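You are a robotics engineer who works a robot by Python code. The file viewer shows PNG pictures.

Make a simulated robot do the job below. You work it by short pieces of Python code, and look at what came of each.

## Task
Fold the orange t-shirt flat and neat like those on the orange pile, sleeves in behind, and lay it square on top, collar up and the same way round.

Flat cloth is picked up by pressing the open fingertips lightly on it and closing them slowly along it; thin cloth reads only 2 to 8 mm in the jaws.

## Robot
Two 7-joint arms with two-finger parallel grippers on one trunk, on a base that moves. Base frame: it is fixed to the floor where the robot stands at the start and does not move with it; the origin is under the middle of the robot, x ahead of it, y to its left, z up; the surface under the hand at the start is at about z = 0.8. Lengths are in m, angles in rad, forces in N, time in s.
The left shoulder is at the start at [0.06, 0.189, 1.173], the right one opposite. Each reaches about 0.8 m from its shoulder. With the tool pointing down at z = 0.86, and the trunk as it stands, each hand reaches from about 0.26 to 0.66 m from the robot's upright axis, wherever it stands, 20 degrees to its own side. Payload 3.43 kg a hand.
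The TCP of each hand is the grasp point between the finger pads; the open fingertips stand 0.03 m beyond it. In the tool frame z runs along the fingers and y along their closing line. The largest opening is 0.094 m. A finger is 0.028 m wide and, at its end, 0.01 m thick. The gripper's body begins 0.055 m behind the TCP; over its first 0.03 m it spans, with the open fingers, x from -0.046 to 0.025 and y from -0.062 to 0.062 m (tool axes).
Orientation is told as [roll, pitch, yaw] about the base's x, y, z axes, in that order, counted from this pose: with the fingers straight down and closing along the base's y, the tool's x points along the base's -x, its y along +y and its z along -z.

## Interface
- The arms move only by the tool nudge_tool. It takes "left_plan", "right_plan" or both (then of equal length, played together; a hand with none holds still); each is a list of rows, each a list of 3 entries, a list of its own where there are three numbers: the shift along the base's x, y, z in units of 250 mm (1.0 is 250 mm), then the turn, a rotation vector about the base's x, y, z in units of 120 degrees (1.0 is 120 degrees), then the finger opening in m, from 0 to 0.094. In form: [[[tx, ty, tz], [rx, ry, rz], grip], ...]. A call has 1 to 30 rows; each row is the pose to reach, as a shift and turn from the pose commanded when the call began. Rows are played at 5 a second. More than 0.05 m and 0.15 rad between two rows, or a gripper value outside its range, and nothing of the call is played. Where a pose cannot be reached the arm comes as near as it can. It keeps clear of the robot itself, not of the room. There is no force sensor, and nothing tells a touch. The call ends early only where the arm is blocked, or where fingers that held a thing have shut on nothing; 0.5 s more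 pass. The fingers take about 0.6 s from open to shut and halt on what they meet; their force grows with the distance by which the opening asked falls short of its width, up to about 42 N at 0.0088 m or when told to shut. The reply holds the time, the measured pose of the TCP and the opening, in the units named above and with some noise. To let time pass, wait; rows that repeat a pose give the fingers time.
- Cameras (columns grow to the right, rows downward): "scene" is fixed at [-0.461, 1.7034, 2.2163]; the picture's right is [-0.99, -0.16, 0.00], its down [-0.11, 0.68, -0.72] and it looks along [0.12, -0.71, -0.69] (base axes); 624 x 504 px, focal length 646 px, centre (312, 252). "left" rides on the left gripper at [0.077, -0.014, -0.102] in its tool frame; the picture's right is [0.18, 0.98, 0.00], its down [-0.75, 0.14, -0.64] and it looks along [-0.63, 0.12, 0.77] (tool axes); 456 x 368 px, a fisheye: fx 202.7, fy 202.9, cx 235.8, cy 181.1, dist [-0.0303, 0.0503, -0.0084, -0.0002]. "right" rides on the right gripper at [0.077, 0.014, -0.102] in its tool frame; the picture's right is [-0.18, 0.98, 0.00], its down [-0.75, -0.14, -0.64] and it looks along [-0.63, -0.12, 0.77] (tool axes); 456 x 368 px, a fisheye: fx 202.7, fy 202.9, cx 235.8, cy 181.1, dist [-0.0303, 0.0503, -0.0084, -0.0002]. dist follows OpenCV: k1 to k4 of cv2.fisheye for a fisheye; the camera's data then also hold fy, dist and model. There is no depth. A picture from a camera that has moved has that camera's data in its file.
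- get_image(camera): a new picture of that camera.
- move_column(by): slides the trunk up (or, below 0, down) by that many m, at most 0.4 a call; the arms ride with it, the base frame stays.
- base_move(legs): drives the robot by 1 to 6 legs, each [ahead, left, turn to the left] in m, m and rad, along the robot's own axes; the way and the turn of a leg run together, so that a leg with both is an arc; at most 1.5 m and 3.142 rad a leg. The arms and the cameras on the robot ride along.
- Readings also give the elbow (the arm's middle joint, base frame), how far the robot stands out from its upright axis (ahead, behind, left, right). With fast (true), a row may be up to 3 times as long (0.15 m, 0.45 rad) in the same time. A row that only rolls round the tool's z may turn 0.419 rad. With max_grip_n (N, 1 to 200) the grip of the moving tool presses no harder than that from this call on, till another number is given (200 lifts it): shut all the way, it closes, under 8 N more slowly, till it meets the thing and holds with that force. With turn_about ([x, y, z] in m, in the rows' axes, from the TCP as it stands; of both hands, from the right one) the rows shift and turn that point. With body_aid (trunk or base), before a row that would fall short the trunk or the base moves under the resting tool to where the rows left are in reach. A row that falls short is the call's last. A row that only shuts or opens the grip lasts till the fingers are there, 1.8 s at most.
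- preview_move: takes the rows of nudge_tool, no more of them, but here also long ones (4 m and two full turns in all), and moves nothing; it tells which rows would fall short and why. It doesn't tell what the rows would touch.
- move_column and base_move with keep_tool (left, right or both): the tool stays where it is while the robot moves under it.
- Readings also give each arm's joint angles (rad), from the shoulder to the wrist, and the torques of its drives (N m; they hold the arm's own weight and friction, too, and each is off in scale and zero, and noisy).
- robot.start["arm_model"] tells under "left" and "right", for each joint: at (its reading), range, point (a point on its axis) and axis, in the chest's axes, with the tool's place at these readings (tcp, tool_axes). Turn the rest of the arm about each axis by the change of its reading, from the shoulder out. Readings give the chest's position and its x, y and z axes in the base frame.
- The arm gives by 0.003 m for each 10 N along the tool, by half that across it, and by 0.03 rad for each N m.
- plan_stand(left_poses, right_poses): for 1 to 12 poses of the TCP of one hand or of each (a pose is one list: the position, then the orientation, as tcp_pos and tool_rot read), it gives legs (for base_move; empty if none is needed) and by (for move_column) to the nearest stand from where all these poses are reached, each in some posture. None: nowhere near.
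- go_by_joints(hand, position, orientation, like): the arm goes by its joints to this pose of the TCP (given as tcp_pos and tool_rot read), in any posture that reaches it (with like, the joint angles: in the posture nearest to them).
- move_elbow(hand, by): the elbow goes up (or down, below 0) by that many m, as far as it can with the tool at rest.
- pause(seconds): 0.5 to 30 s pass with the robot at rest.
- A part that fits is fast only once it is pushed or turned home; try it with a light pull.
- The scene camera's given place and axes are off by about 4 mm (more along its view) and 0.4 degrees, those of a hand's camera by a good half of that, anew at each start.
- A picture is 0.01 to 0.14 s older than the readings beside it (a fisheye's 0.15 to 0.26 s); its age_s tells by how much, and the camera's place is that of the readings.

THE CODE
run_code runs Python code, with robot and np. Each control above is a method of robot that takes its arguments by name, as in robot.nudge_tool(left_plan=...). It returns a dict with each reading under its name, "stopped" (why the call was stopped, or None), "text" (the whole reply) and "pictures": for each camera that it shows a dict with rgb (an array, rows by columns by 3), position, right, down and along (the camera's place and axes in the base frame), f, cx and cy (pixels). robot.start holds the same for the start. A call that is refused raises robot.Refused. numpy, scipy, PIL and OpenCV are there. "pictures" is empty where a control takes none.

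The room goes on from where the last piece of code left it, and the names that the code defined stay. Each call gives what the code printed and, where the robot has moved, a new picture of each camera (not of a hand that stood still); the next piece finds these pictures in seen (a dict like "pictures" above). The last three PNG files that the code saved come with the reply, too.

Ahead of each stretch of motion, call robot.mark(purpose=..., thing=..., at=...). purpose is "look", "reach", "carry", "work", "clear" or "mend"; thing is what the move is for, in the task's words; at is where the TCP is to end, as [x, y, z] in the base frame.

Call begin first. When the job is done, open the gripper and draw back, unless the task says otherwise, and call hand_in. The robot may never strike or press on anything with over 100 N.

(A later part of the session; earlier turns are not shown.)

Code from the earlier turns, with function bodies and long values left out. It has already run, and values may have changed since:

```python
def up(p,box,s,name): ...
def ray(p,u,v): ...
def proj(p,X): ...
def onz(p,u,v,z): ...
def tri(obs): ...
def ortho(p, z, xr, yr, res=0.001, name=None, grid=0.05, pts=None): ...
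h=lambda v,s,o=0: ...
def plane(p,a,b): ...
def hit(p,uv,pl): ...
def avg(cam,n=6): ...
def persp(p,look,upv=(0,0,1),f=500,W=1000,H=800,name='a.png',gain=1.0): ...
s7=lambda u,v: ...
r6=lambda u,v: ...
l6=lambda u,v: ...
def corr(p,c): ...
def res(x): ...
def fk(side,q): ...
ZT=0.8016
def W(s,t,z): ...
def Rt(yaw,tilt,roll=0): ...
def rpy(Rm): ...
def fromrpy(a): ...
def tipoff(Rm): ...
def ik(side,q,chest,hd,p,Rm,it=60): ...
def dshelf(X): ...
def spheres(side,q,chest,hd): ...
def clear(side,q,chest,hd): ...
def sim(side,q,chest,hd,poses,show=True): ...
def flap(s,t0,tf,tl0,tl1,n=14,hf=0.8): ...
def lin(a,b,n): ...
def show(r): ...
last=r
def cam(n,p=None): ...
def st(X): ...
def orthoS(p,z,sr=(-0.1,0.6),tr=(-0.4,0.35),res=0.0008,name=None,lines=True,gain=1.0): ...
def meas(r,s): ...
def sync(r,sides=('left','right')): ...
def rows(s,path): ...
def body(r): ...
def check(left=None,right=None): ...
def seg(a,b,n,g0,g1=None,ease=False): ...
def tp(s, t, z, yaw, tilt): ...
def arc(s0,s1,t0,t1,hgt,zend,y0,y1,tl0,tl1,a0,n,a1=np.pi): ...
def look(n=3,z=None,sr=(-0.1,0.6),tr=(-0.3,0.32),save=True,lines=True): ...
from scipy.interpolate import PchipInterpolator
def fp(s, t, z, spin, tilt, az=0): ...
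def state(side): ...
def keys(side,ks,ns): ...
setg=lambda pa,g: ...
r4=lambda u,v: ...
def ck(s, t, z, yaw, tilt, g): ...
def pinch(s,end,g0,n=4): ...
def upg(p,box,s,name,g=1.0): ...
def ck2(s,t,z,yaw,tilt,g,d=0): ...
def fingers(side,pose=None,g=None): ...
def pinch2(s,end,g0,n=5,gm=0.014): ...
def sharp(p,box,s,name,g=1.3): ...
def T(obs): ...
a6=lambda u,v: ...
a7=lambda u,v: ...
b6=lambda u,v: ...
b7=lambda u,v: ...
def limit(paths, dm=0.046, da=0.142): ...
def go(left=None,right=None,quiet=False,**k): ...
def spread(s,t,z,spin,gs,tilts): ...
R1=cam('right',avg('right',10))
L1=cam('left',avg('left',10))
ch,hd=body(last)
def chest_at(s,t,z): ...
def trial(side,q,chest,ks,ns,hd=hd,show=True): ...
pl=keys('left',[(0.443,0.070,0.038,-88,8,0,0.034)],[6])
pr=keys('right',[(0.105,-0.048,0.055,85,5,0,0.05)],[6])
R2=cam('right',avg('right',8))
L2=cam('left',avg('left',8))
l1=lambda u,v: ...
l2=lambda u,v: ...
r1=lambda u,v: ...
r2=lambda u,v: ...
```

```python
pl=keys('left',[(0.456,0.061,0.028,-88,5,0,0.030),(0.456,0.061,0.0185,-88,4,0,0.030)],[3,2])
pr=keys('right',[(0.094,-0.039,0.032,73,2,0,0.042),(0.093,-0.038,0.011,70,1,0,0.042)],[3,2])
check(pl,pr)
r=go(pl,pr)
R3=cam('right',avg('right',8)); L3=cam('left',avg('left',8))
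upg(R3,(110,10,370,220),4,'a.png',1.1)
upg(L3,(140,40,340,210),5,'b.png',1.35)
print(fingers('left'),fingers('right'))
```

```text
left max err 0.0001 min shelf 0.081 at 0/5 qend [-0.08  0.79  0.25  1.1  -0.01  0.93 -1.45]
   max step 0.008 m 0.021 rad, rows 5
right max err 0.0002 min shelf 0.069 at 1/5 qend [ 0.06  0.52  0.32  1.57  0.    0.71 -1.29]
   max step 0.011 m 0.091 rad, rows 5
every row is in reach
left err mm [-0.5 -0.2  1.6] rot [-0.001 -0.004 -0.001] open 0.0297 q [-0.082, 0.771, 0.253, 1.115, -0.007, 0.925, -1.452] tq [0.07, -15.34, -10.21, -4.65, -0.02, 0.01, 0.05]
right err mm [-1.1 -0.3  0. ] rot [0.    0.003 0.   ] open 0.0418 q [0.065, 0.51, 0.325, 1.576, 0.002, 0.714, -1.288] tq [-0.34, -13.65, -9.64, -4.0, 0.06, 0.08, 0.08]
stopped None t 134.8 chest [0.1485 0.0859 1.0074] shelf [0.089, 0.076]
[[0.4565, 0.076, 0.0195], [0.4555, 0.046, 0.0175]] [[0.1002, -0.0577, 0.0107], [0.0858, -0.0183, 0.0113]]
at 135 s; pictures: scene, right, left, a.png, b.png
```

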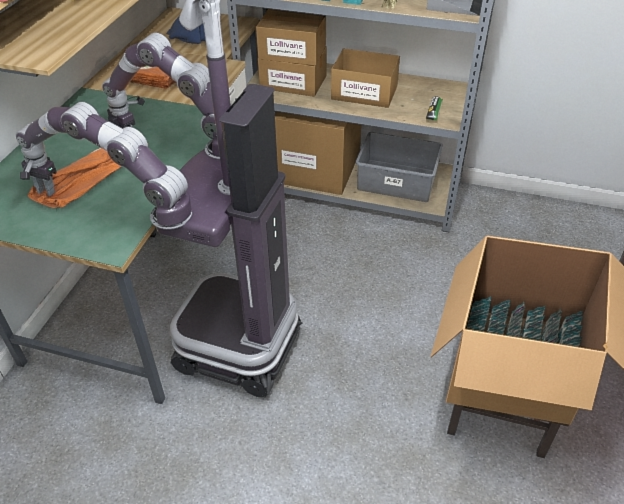

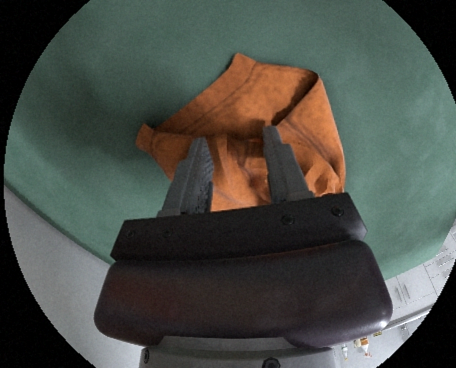

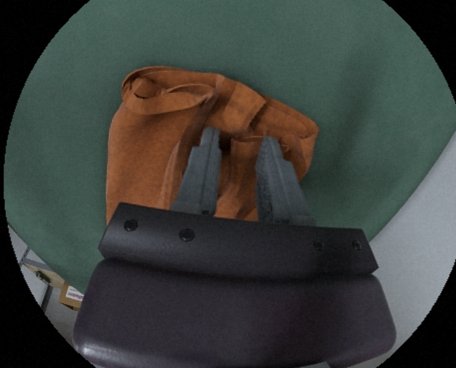

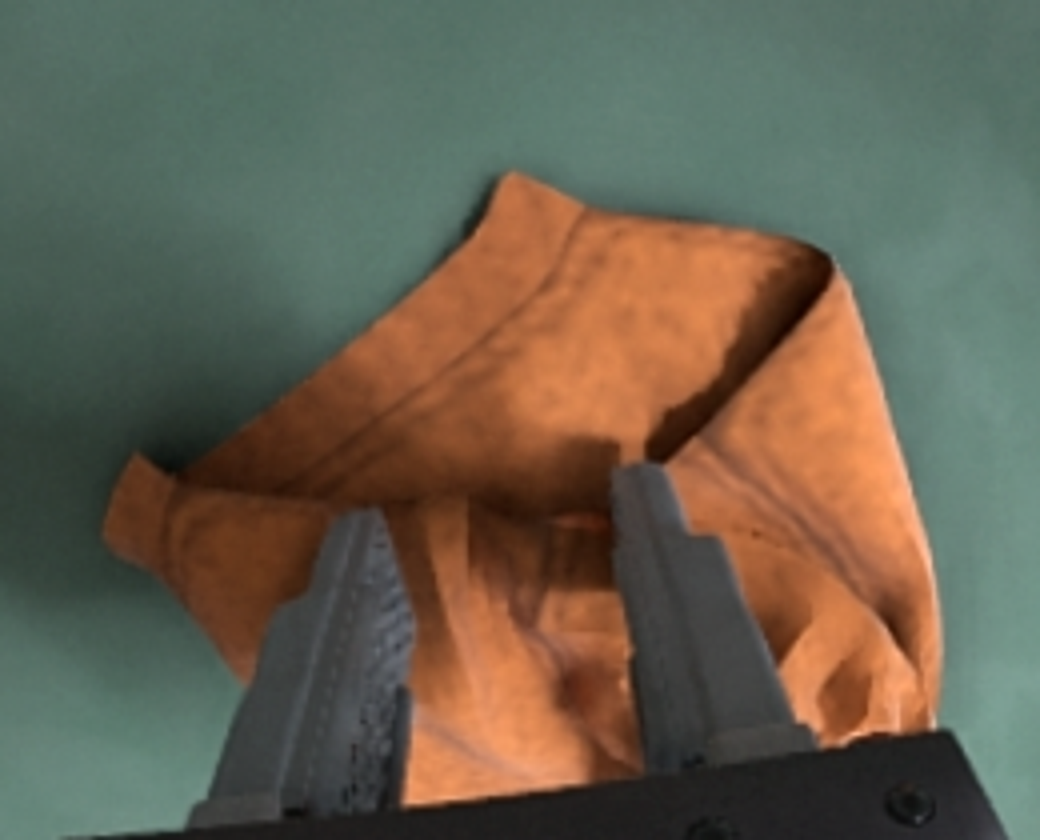

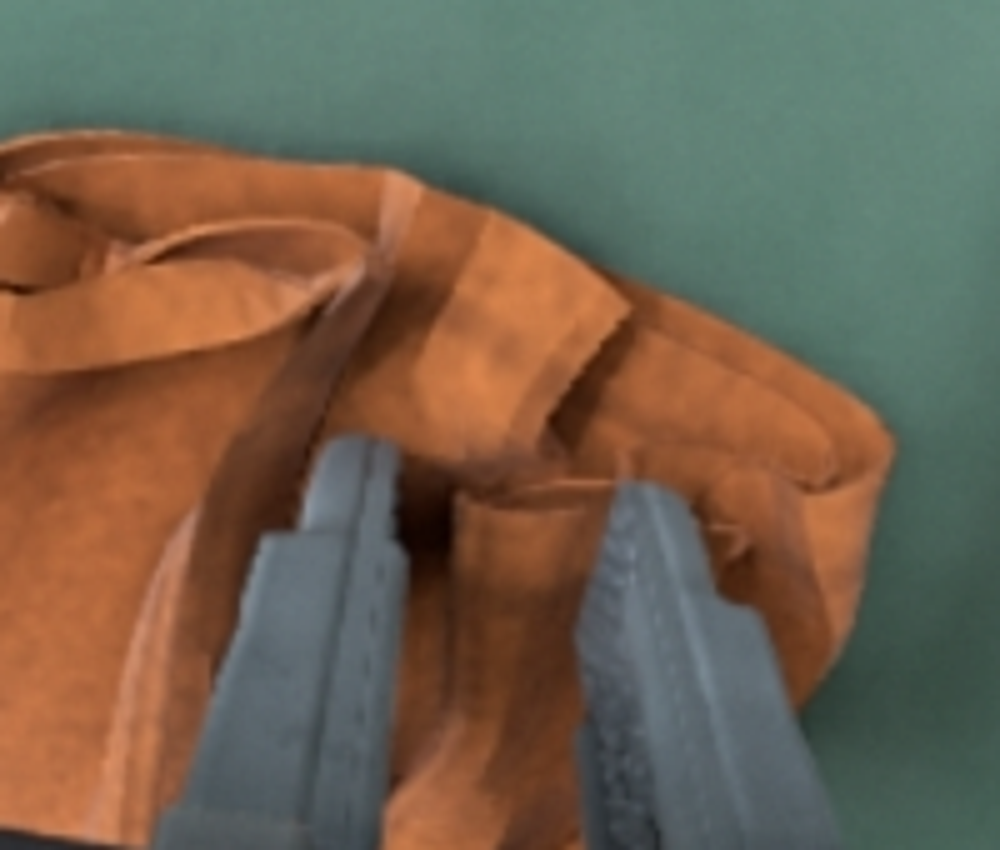

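```python
pl=pinch2('left',fp(0.456,0.0735,0.0165,-88,4,0),0.030,3)
pr=pinch2('right',fp(0.093,-0.038,0.0095,70,1,0),0.042,3)
pl+= [pl[-1]]*2; pr+=[pr[-1]]*2
r=go(pl,pr)
pl=keys('left',[(0.458,0.076,0.05,-88,6,0,0)],[3])
pr=keys('right',[(0.088,-0.028,0.048,76,5,0,0)],[3])
r=go(pl,pr)
R3=cam('right',avg('right',6)); L3=cam('left',avg('left',6))
upg(R3,(110,10,370,220),4,'a.png',1.1)
upg(L3,(110,10,370,220),4,'b.png',1.35)
```

```text
left err mm [-0.3 -0.8  1.8] rot [ 0.001  0.002 -0.003] open 0.003 q [-0.08, 0.869, 0.164, 1.079, -0.007, 0.96, -1.454] tq [0.08, -16.16, -10.14, -4.57, 0.01, -0.07, 0.05]
right err mm [-1.2 -0.1  0.9] rot [0.004 0.004 0.   ] open 0.002 q [0.065, 0.499, 0.368, 1.546, 0.007, 0.714, -1.293] tq [-0.37, -13.8, -9.7, -3.84, 0.06, 0.03, 0.09]
stopped None t 136.5 chest [0.1487 0.0857 1.0112] shelf [0.089, 0.076]
left err mm [-0.3 -1.1  1.4] rot [ 0.002  0.004 -0.004] open 0.003 q [-0.079, 0.806, 0.152, 1.098, -0.01, 0.984, -1.454] tq [-0.02, -15.23, -10.47, -5.06, -0.13, -0.02, 0.08]
right err mm [-1.2 -0.9 -0.3] rot [ 0.004  0.007 -0.002] open 0.002 q [0.08, 0.422, 0.344, 1.566, 0.016, 0.728, -1.415] tq [-0.28, -12.81, -9.95, -4.61, -0.08, -0.1, 0.11]
stopped None t 137.8 chest [0.1487 0.0856 1.0111] shelf [0.078, 0.064]
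at 142 s; pictures: scene, right, left, a.png, b.png
```

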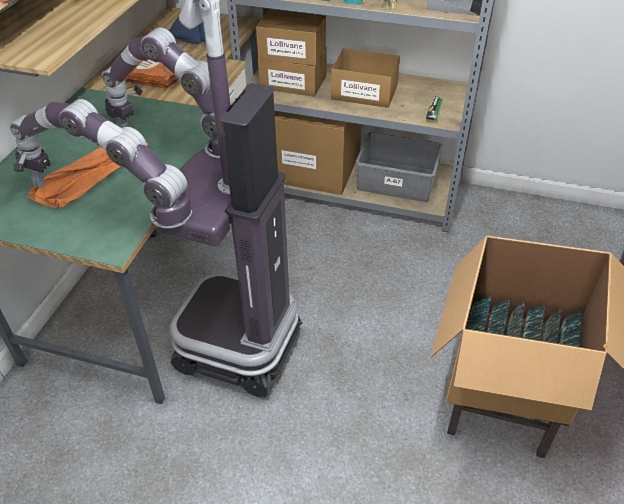

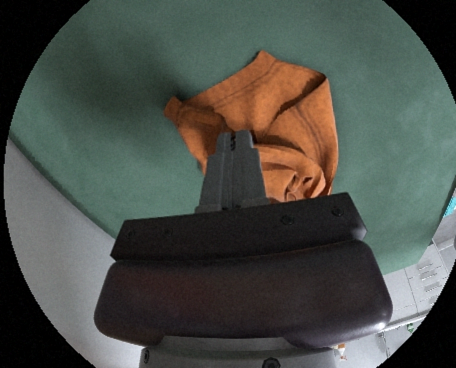

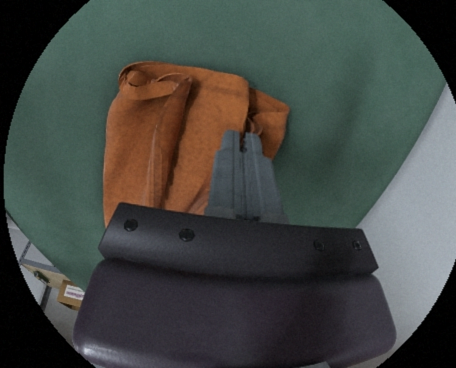

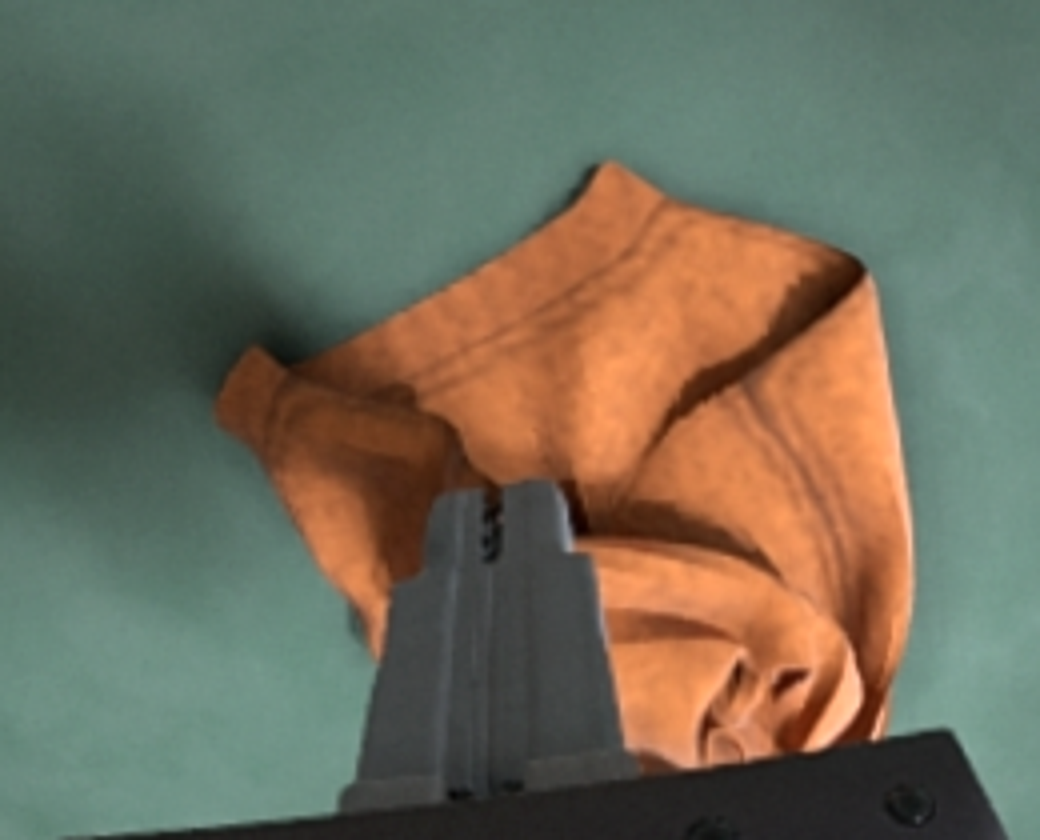

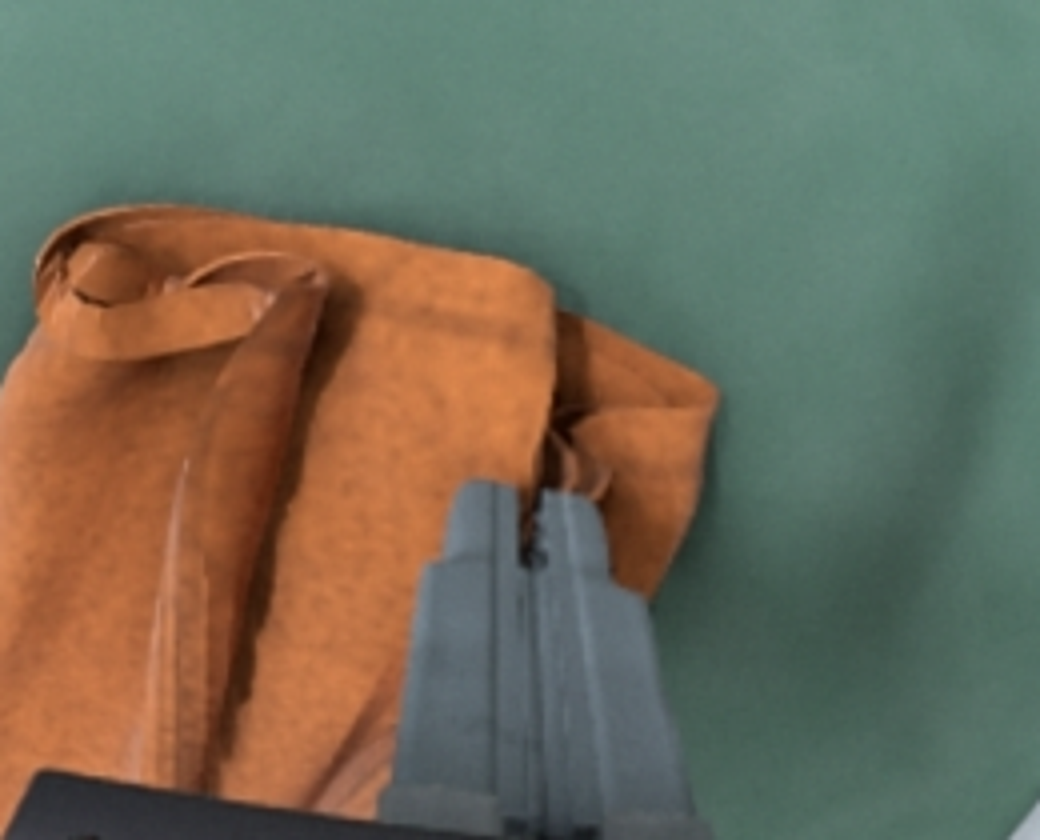

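```python
pl=keys('left',[(0.458,0.078,0.05,-88,6,0,0.02),(0.458,0.080,0.052,-88,7,0,0.044),(0.458,0.080,0.056,-88,7,0,0.044)],[1,2,2])
r=go(pl)
L3=cam('left',avg('left',8)); S3=cam('scene',avg('scene',8))
upg(L3,(110,10,370,220),4,'b.png',1.35)
sharp(S3,(10,130,130,220),8,'a.png',1.1)
```

```text
left err mm [ 0.1 -1.2  2.4] rot [0.002 0.001 0.003] open 0.044 q [-0.079, 0.838, 0.073, 1.15, -0.014, 0.958, -1.447] tq [0.11, -15.79, -10.26, -4.77, -0.02, -0.05, 0.03]
stopped None t 146.8 chest [0.1487 0.0857 1.015 ] shelf [0.075, 0.064]
at 152 s; pictures: scene, left, b.png, a.png
```

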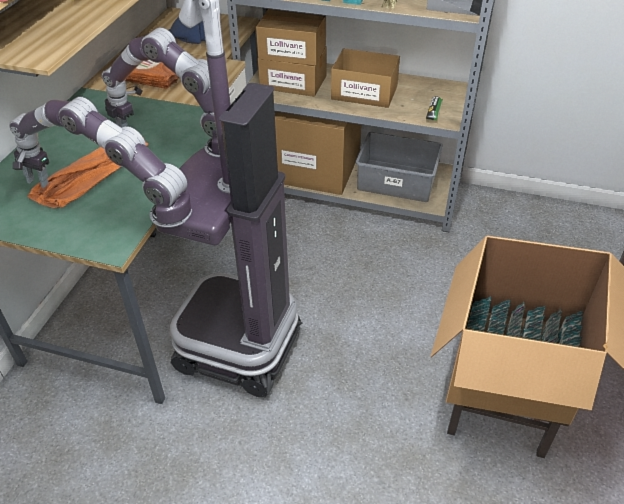

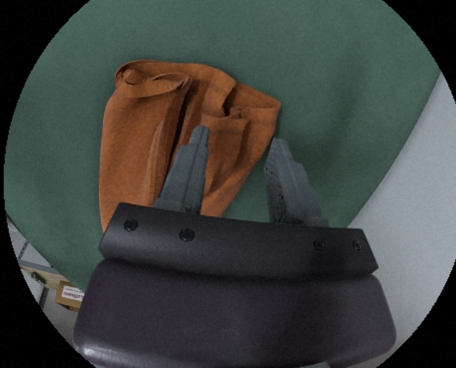

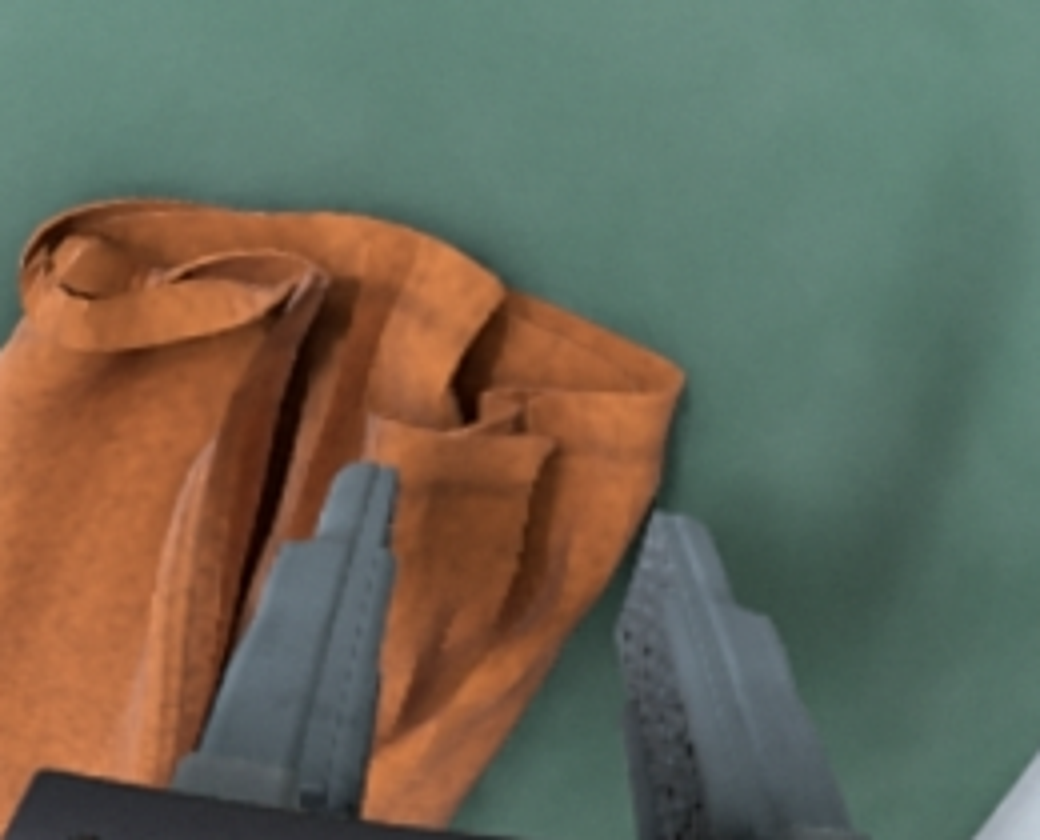

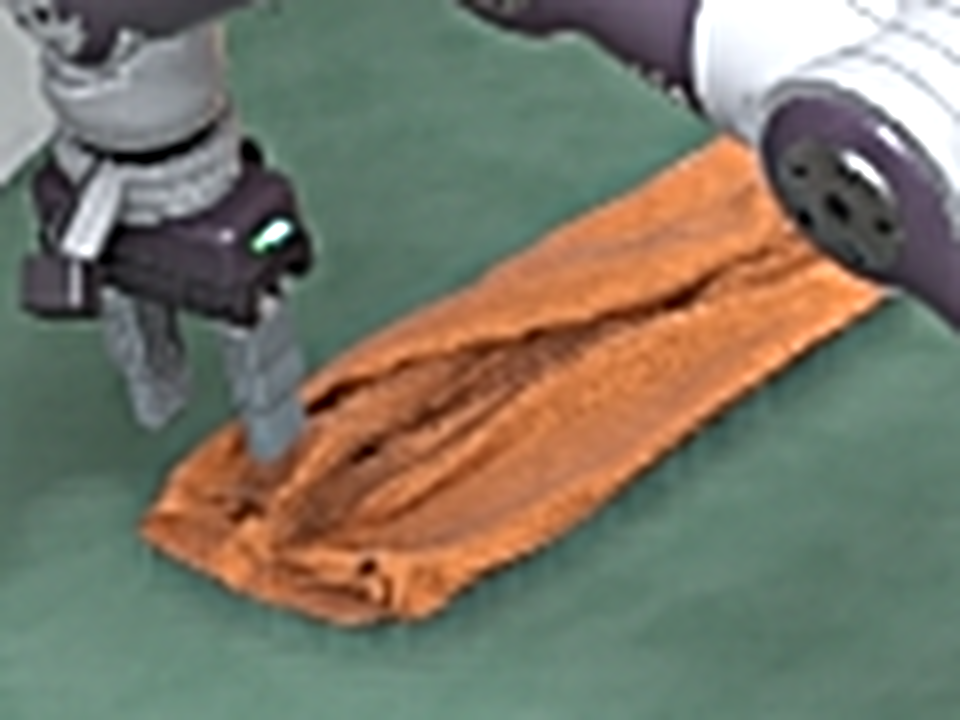

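```python
orthoS(L3,ZT+0.026,(0.38,0.53),(-0.02,0.15),res=0.0002,name='a.png',gain=1.4,lines=False)
l3=lambda u,v:(L3,h(u,4,110),h(v,4,10))
sS=lambda u,v:(S3,h(u,8,10),h(v,8,130))
for z in (0.02,0.025,0.03):
    print(z,[st(onz(*l3(*p),ZT+z)).round(4) for p in [(372,418),(555,440),(400,730),(503,292)]])
print(fingers('left'))
```

```text
0.02 [array([0.467 , 0.0538]), array([0.4681, 0.0944]), array([0.3765, 0.0732]), array([0.4992, 0.0755])]
0.025 [array([0.469 , 0.0536]), array([0.4701, 0.093 ]), array([0.3813, 0.0725]), array([0.5003, 0.0746])]
0.03 [array([0.471 , 0.0534]), array([0.4721, 0.0916]), array([0.386 , 0.0717]), array([0.5013, 0.0738])]
[[0.4588, 0.1018, 0.0587], [0.4572, 0.0582, 0.0533]]
at 152 s; pictures: a.png
```

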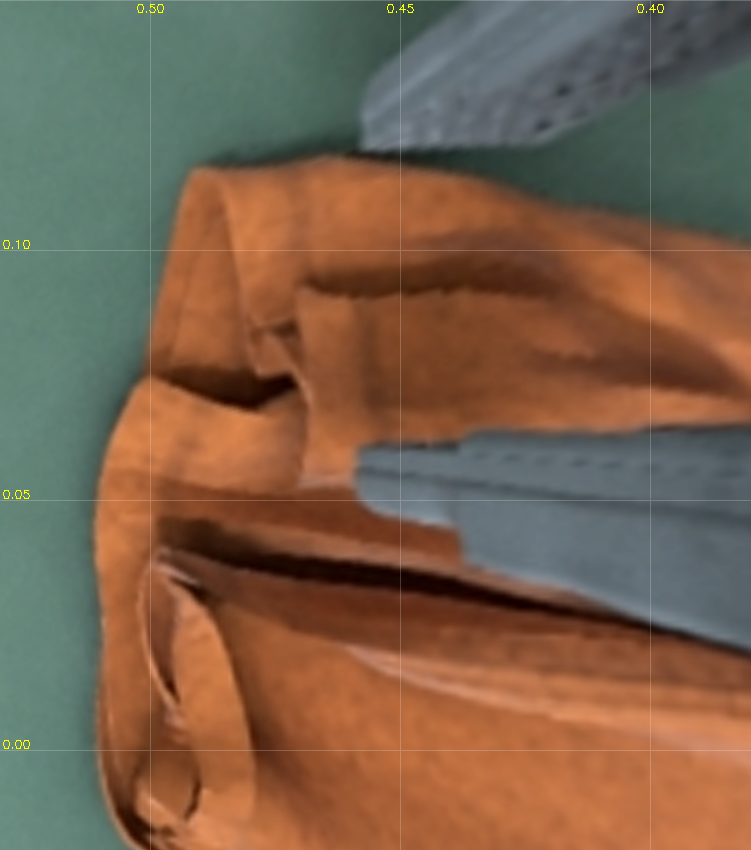

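```python
pl=keys('left',[(0.460,0.070,0.045,-25,8,35,0.040),(0.460,0.067,0.032,0,9.5,55,0.038),(0.460,0.067,0.0175,0,9.5,55,0.038)],[5,3,2])
check(pl)
print(fingers('left',pl[-1],0.038))
robot.mark(purpose='mend',thing='orange t-shirt far hem corner',at=pl[-1][0].tolist())
r=go(pl)
L3=cam('left',avg('left',3))
upg(L3,(110,10,370,220),4,'b.png',1.35)
```

```text
left max err 0.0002 min shelf 0.068 at 6/10 qend [-0.13  0.87  0.13  1.17 -0.19  0.9   0.25]
   max step 0.008 m 0.257 rad, rows 10
every row is in reach
[[0.4789, 0.0529, 0.0187], [0.4413, 0.0532, 0.0136]]
left err mm [ 0.2 -1.1  1.9] rot [0.002 0.001 0.   ] open 0.038 q [-0.136, 0.855, 0.143, 1.161, -0.187, 0.915, 0.246] tq [0.04, -15.79, -9.72, -4.08, -0.1, -0.1, 0.01]
stopped None t 159.3 chest [0.1487 0.0856 1.015 ] shelf [0.073, 0.064]
at 160 s; pictures: scene, left, b.png
```

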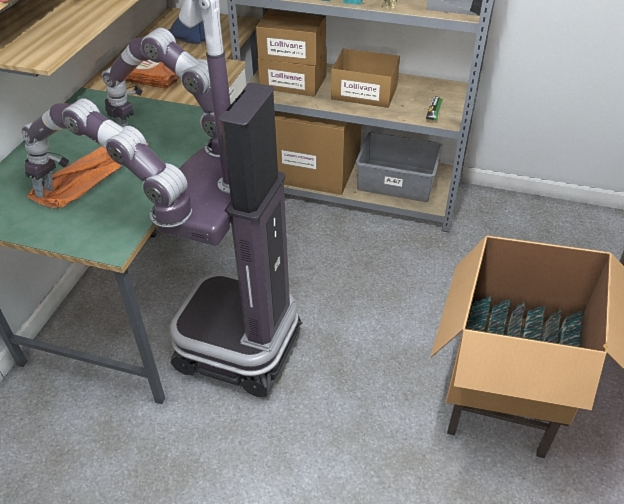

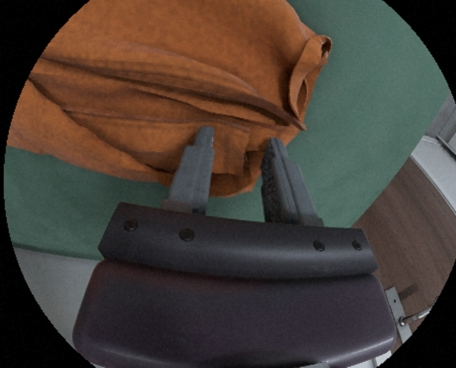

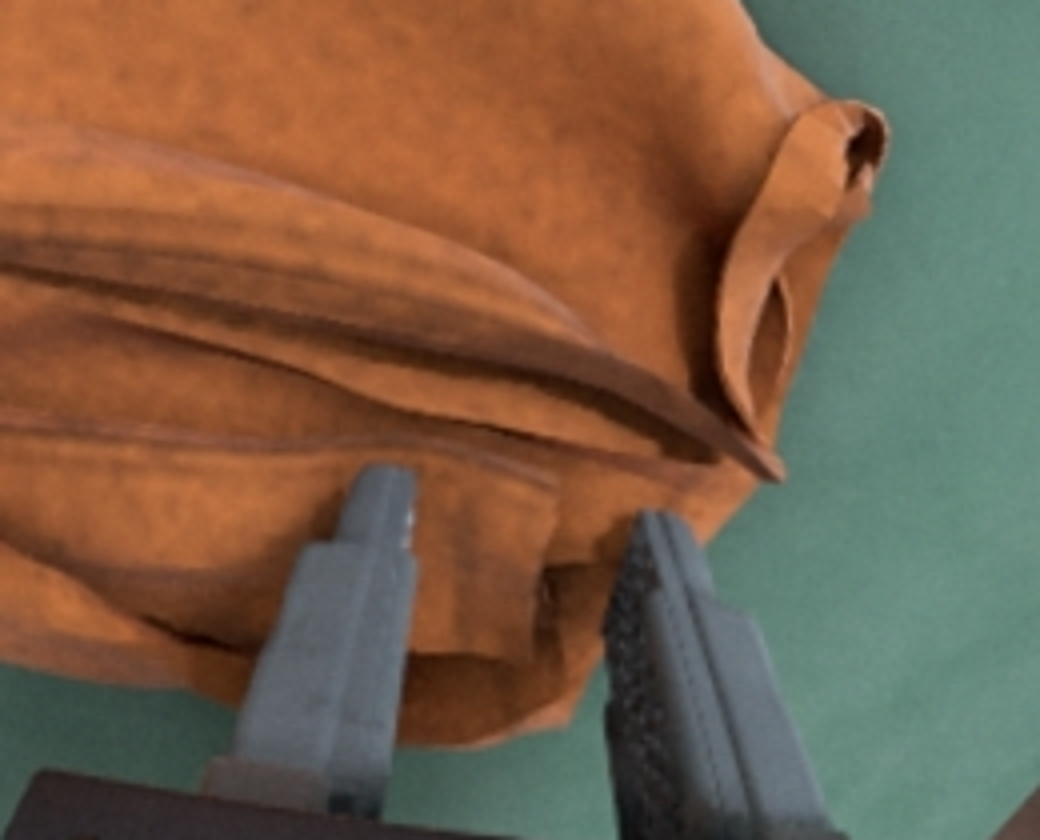

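```python
pl=pinch2('left',fp(0.444,0.067,0.0162,0,9.5,55),0.038,3); pl+=[pl[-1]]*2
r=go(pl)
pl=keys('left',[(0.452,0.072,0.06,0,12,20,0)],[3])
r=go(pl)
L3=cam('left',avg('left',2))
upg(L3,(110,10,370,220),4,'b.png',1.35)
```

```text
left err mm [ 0.2 -0.9  1.6] rot [ 0.004  0.    -0.001] open 0.0032 q [-0.168, 0.867, 0.141, 1.147, -0.192, 0.922, 0.279] tq [0.29, -15.31, -9.71, -4.4, -0.06, -0.04, 0.0]
stopped None t 161.0 chest [0.1486 0.0856 1.015 ] shelf [0.067, 0.064]
left err mm [ 0.2 -0.6  2.1] rot [ 0.002  0.002 -0.001] open 0.0032 q [-0.126, 0.721, 0.159, 1.251, -0.129, 0.829, 0.206] tq [-0.26, -15.2, -10.24, -4.9, -0.13, -0.06, 0.07]
stopped None t 162.3 chest [0.1486 0.0857 1.015 ] shelf [0.061, 0.064]
at 163 s; pictures: scene, left, b.png
```

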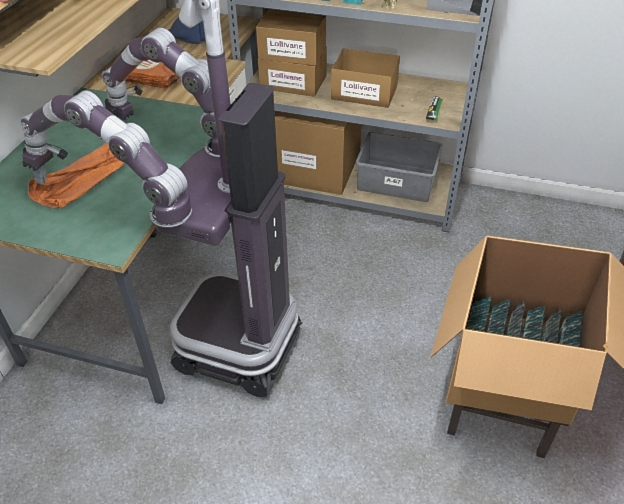

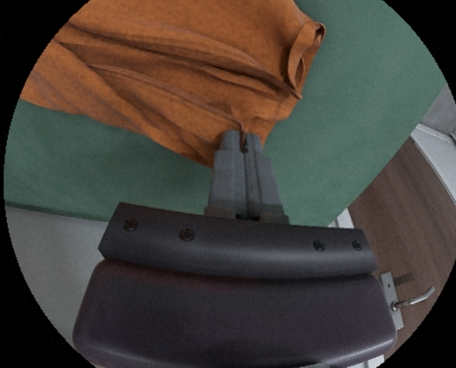

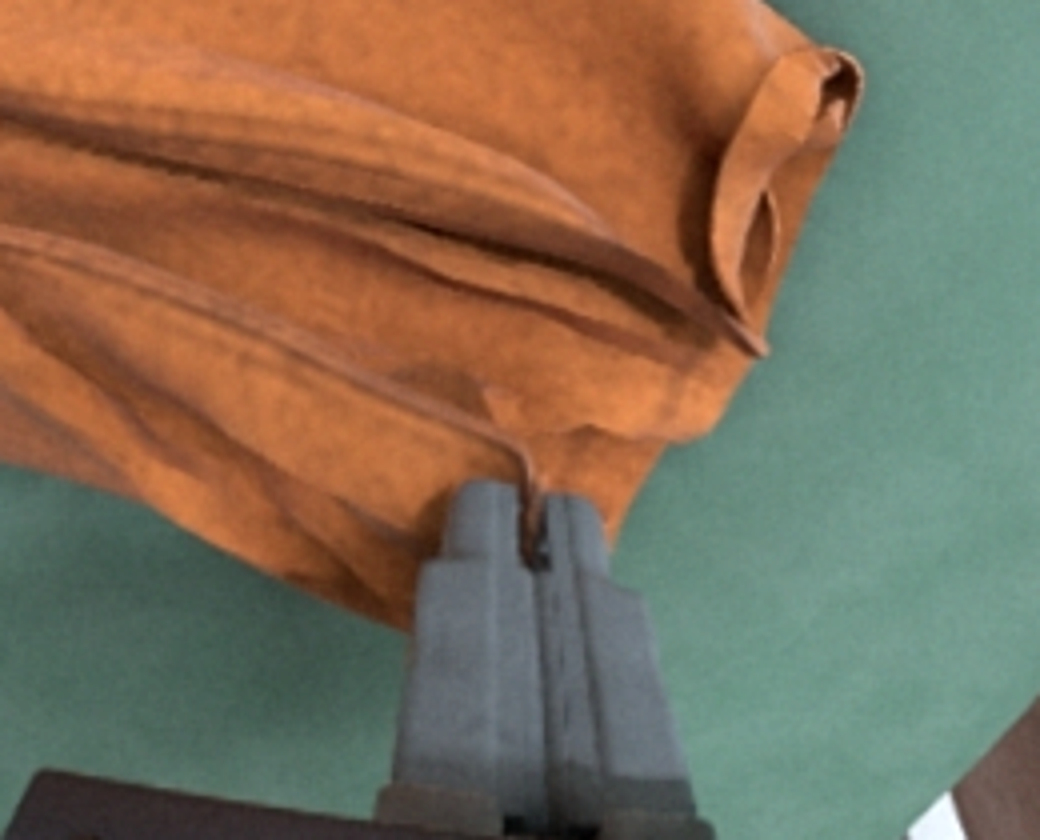

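```python
pl=keys('left',[(0.458,0.045,0.11,0,18,0,0),(0.465,-0.05,0.18,0,20,0,0)],[3,4])
pr=keys('right',[(0.078,-0.02,0.10,82,14,0,0),(0.066,-0.05,0.18,88,22,0,0)],[3,4])
print(state('left'),state('right'))
check(pl,pr)
```

```text
[ 4.52000000e-01  7.20000000e-02  6.00000000e-02 -3.55271368e-15
  1.20000000e+01  2.00000000e+01  0.00000000e+00] [ 8.80000000e-02 -2.80000000e-02  4.80000000e-02  7.60000000e+01
  5.00000000e+00  3.18055468e-15  0.00000000e+00]
left max err 0.0000 min shelf 0.064 at 0/7 qend [-0.1   0.07  0.23  1.83 -0.05  0.67  0.13]
   max step 0.035 m 0.058 rad, rows 7
right max err 0.0000 min shelf 0.044 at 4/7 qend [ 0.16 -0.03  0.4   1.75  0.1   0.65 -1.77]
   max step 0.025 m 0.069 rad, rows 7
every row is in reach
at 167 s; pictures: scene
```

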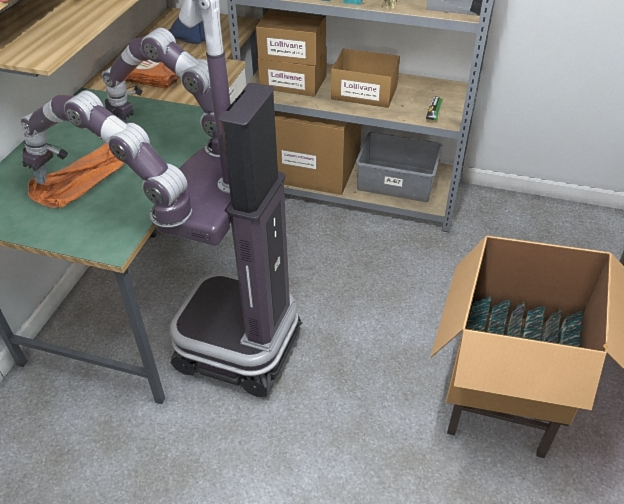

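```python
robot.mark(purpose='mend',thing='orange t-shirt (hang it out flat)',at=pr[-1][0].tolist())
r=go(pl,pr)
R3=cam('right',avg('right',1)); L3=cam('left',avg('left',1)); S3=cam('scene',avg('scene',1))
upg(L3,(0,0,456,260),2,'b.png',1.3); upg(R3,(0,0,456,260),2,'c.png',1.1)
sharp(S3,(0,60,200,240),5,'a.png',1.1)
```

```text
left err mm [-0.6 -0.8  1.1] rot [ 0.003 -0.     0.002] open 0.0032 q [-0.101, 0.061, 0.236, 1.82, -0.061, 0.677, 0.143] tq [0.28, -8.1, -8.45, -5.21, 0.06, -0.31, 0.01]
right err mm [-1.6 -0.2 -0.2] rot [0.003 0.001 0.001] open 0.002 q [0.166, -0.031, 0.396, 1.749, 0.108, 0.654, -1.777] tq [-0.47, -8.61, -9.2, -5.52, -0.02, -0.35, 0.1]
stopped None t 169.5 chest [0.147  0.0859 1.0148] shelf [0.079, 0.06]
at 171 s; pictures: scene, right, left, b.png, c.png, a.png
```

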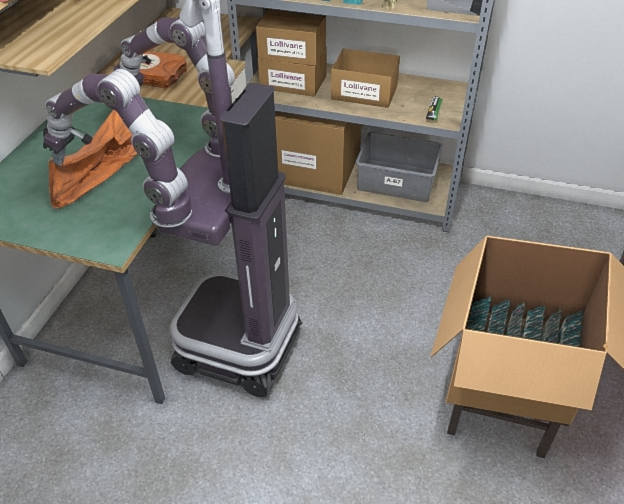

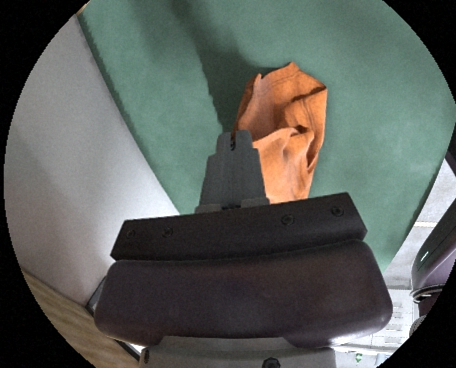

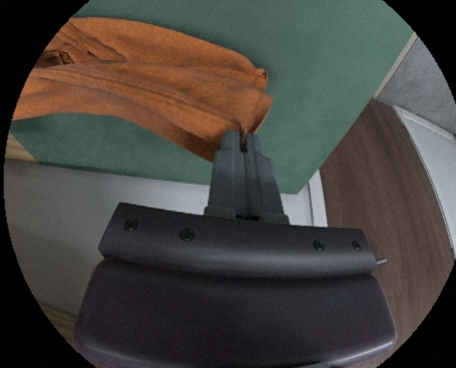

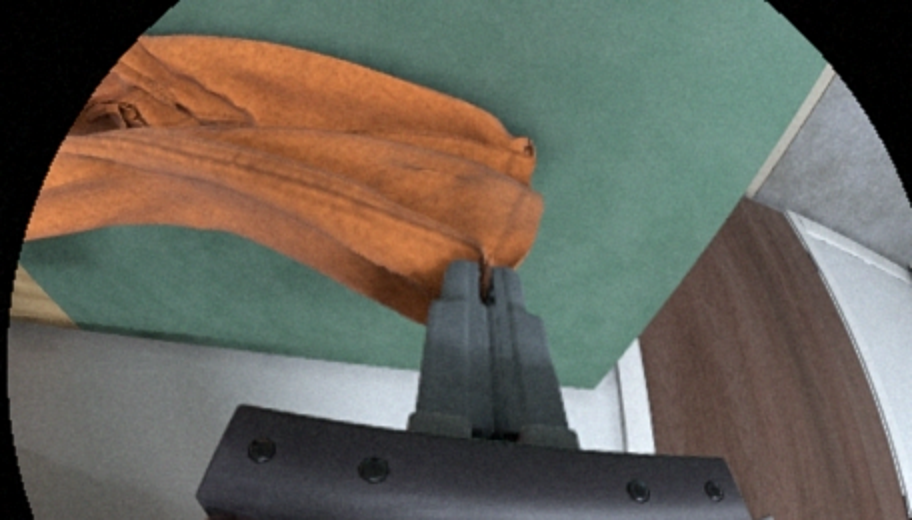

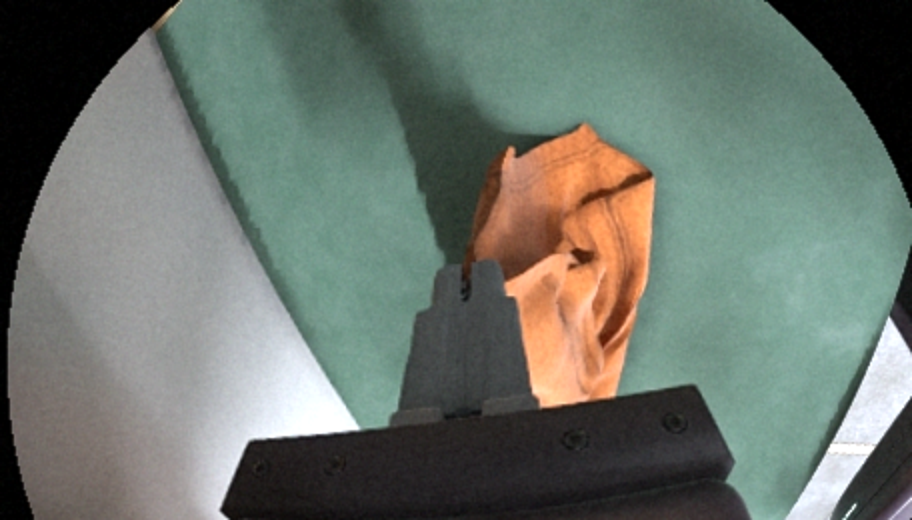

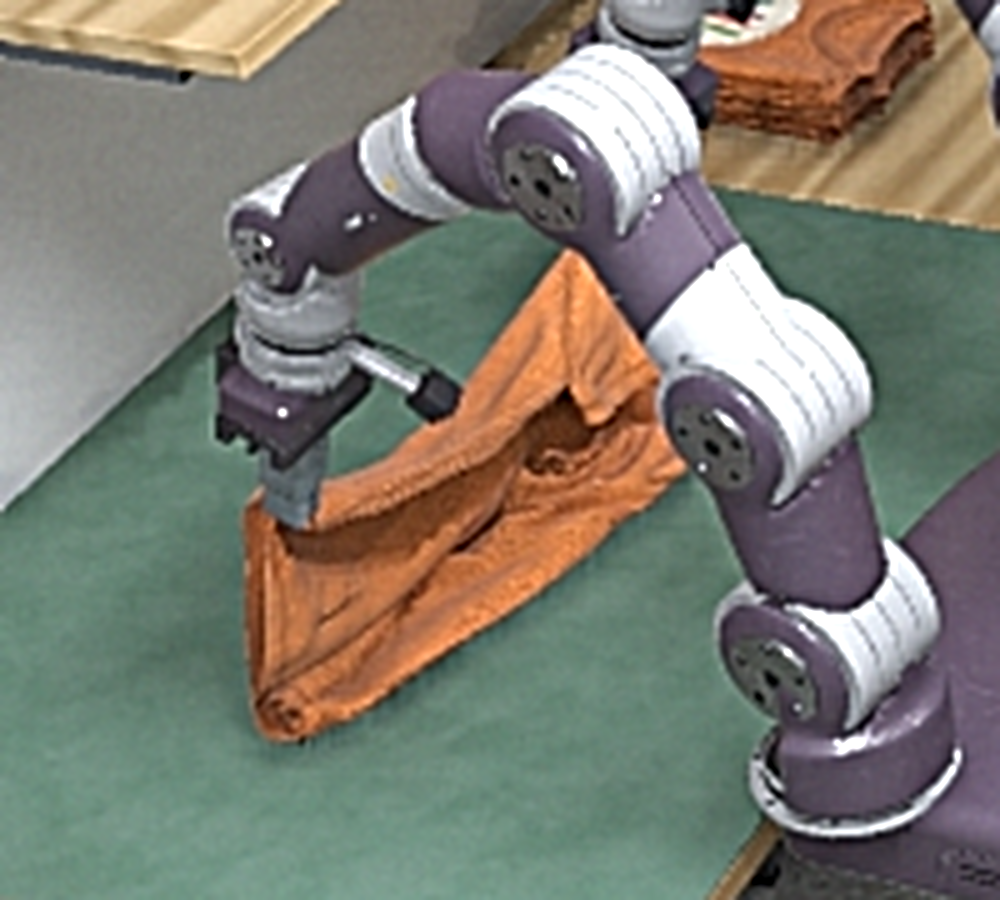

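```python
for nm,p,z in (('stool leg',(452,433),0),('flap',(433,356),0.55),('flap',(433,356),0.7),('flap2',(487,238),0.7)):
    print(nm,z,onz(S3,*p,z).round(3),st(onz(S3,*p,z)).round(3))
ch,hd=body(last)
for side,s1,sp in (('left',0.478,0),('right',0.056,88)):
    q=last[side+'_joint angles']
    c2=W(0.31,-0.53-0.30,ch[2])
    o2=trial(side,q,c2,[(s1,-0.35,0.18,sp,21,0),(s1,-0.32,0.34,sp,42,0),(s1,-0.30,0.49,sp,62,0),(s1,-0.21,0.38,sp,52,0),(s1,-0.12,0.28,sp,45,0)],[5,5,4,4])
    c3=W(0.31,-0.60,ch[2])
    o3=trial(side,o2[-1][0],c3,[(s1,-0.12,0.28,sp,45,0),(s1,0.0,0.15,sp,33,0),(s1,0.09,0.055,sp,30,0),(s1,-0.03,0.015,sp,15,0)],[5,5,5])
```

```text
stool leg 0 [-0.758  0.336  0.   ] [ 0.396 -1.463]
flap 0.55 [-0.621  0.409  0.55 ] [ 0.492 -1.341]
flap 0.7 [-0.607  0.525  0.7  ] [ 0.609 -1.347]
flap2 0.7 [-0.774 -0.011  0.7  ] [ 0.051 -1.418]
left max err 0.0001 min shelf 0.128 at 18/19 qend [-0.04  0.6   0.04  1.08 -0.05  0.64  0.07]
    [0.478, -0.35, 0.18, 0.0, 21.0, 0.0] [-0.06, 0.06, 0.24, 1.83, -0.04, 0.65, 0.09] err 0.0000 clr 0.325
    [0.478, -0.32, 0.34, 0.0, 42.0, 0.0] [-0.07, -0.09, 0.11, 1.74, -0.08, 0.66, 0.11] err 0.0000 clr 0.301
    [0.478, -0.3, 0.49, 0.0, 62.0, 0.0] [-0.08, -0.11, 0.0, 1.56, -0.12, 0.62, 0.14] err 0.0001 clr 0.306
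    [0.478, -0.21, 0.38, 0.0, 52.0, 0.0] [-0.05, 0.19, 0.06, 1.41, -0.08, 0.58, 0.1] err 0.0000 clr 0.208
    [0.478, -0.12, 0.28, 0.0, 45.0, 0.0] [-0.04, 0.6, 0.04, 1.08, -0.05, 0.64, 0.07] err 0.0000 clr 0.128
left max err 0.0001 min shelf 0.107 at 5/16 qend [-0.05  0.61  0.32  1.45 -0.02  0.51  0.07]
    [0.478, -0.12, 0.28, 0.0, 45.0, 0.0] [-0.08, -0.25, 0.25, 2.0, -0.16, 0.37, 0.21] err 0.0000 clr 0.128
    [0.478, 0.0, 0.15, 0.0, 33.0, 0.0] [-0.05, 0.34, 0.28, 1.57, -0.07, 0.39, 0.11] err 0.0000 clr 0.107
    [0.478, 0.09, 0.055, 0.0, 30.0, 0.0] [-0.04, 0.81, 0.2, 1.14, -0.04, 0.47, 0.08] err 0.0000 clr 0.124
    [0.478, -0.03, 0.015, 0.0, 15.0, 0.0] [-0.05, 0.61, 0.32, 1.45, -0.02, 0.51, 0.07] err 0.0000 clr 0.146
right max err 0.0001 min shelf 0.102 at 18/19 qend [ 0.13  0.57  0.14  0.97  0.15  0.68 -1.75]
    [0.056, -0.35, 0.18, 88.0, 21.0, 0.0] [0.19, 0.0, 0.39, 1.71, 0.11, 0.68, -1.8] err 0.0000 clr 0.306
    [0.056, -0.32, 0.34, 88.0, 42.0, 0.0] [0.22, -0.15, 0.26, 1.63, 0.23, 0.7, -1.87] err 0.0000 clr 0.289
    [0.056, -0.3, 0.49, 88.0, 62.0, 0.0] [0.24, -0.16, 0.15, 1.45, 0.35, 0.67, -1.93] err 0.0001 clr 0.301
    [0.056, -0.21, 0.38, 88.0, 52.0, 0.0] [0.17, 0.15, 0.19, 1.3, 0.24, 0.61, -1.84] err 0.0000 clr 0.196
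    [0.056, -0.12, 0.28, 88.0, 45.0, 0.0] [0.13, 0.57, 0.14, 0.97, 0.15, 0.68, -1.75] err 0.0000 clr 0.102
right max err 0.0001 min shelf 0.071 at 6/16 qend [ 0.14  0.58  0.39  1.38  0.07  0.53 -1.74]
    [0.056, -0.12, 0.28, 88.0, 45.0, 0.0] [0.25, -0.29, 0.37, 1.9, 0.43, 0.43, -2.11] err 0.0000 clr 0.102
    [0.056, 0.0, 0.15, 88.0, 33.0, 0.0] [0.16, 0.31, 0.36, 1.49, 0.21, 0.42, -1.86] err 0.0000 clr 0.073
    [0.056, 0.09, 0.055, 88.0, 30.0, 0.0] [0.13, 0.8, 0.26, 1.06, 0.13, 0.5, -1.76] err 0.0000 clr 0.090
    [0.056, -0.03, 0.015, 88.0, 15.0, 0.0] [0.14, 0.58, 0.39, 1.38, 0.07, 0.53, -1.74] err 0.0000 clr 0.122
at 171 s; pictures: none, as the robot has not moved
```

```python
robot.mark(purpose='mend',thing='orange t-shirt (hang it out flat)',at=W(0.056,-0.30,ZT+0.51).tolist())
r=robot.base_move(legs=[[-0.28,0,0]]); last=r; sync(r); print(r['stopped'],body(r),st(body(r)[0]),state('left').round(3),state('right').round(3))
pl=keys('left',[(0.474,-0.315,0.34,0,42,0,0),(0.478,-0.30,0.49,0,62,0,0)],[5,5])
pr=keys('right',[(0.060,-0.315,0.34,88,42,0,0),(0.056,-0.30,0.49,88,62,0,0)],[5,5])
check(pl,pr)
r=go(pl,pr)
R3=cam('right',avg('right',1)); L3=cam('left',avg('left',1)); S3=cam('scene',avg('scene',2))
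upg(L3,(0,0,456,260),2,'b.png',1.3); upg(R3,(0,0,456,260),2,'c.png',1.1)
sharp(S3,(60,40,280,260),4,'a.png',1.1)
```

```text
None (array([-0.1235,  0.1353,  1.0149]), np.float64(-0.1842361022057813)) [ 0.31012657 -0.8028989 ] [ 0.462 -0.324  0.18  -0.212 19.825  0.264  0.   ] [ 6.3000e-02 -3.2800e-01  1.7900e-01  8.7645e+01  2.1734e+01  1.2200e-01
  0.0000e+00]
left max err 0.0000 min shelf 0.289 at 2/10 qend [-0.08 -0.2   0.    1.64 -0.13  0.62  0.15]
   max step 0.032 m 0.080 rad, rows 10
right max err 0.0000 min shelf 0.277 at 2/10 qend [ 0.26 -0.24  0.16  1.52  0.38  0.68 -1.97]
   max step 0.032 m 0.071 rad, rows 10
every row is in reach
left err mm [-2.4  0.2  1.6] rot [ 0.003 -0.     0.002] open 0.0032 q [-0.084, -0.206, 0.014, 1.627, -0.141, 0.63, 0.155] tq [0.23, -4.67, -6.44, -5.79, -0.08, -1.05, 0.06]
right err mm [-1.8  0.5  1.5] rot [0.001 0.003 0.003] open 0.002 q [0.26, -0.241, 0.161, 1.504, 0.38, 0.689, -1.965] tq [-0.13, -5.49, -7.51, -6.12, 0.29, -1.04, 0.06]
stopped None t 176.3 chest [-0.1259  0.1359  1.015 ] shelf [0.309, 0.304]
at 178 s; pictures: scene, right, left, b.png, c.png, a.png
```

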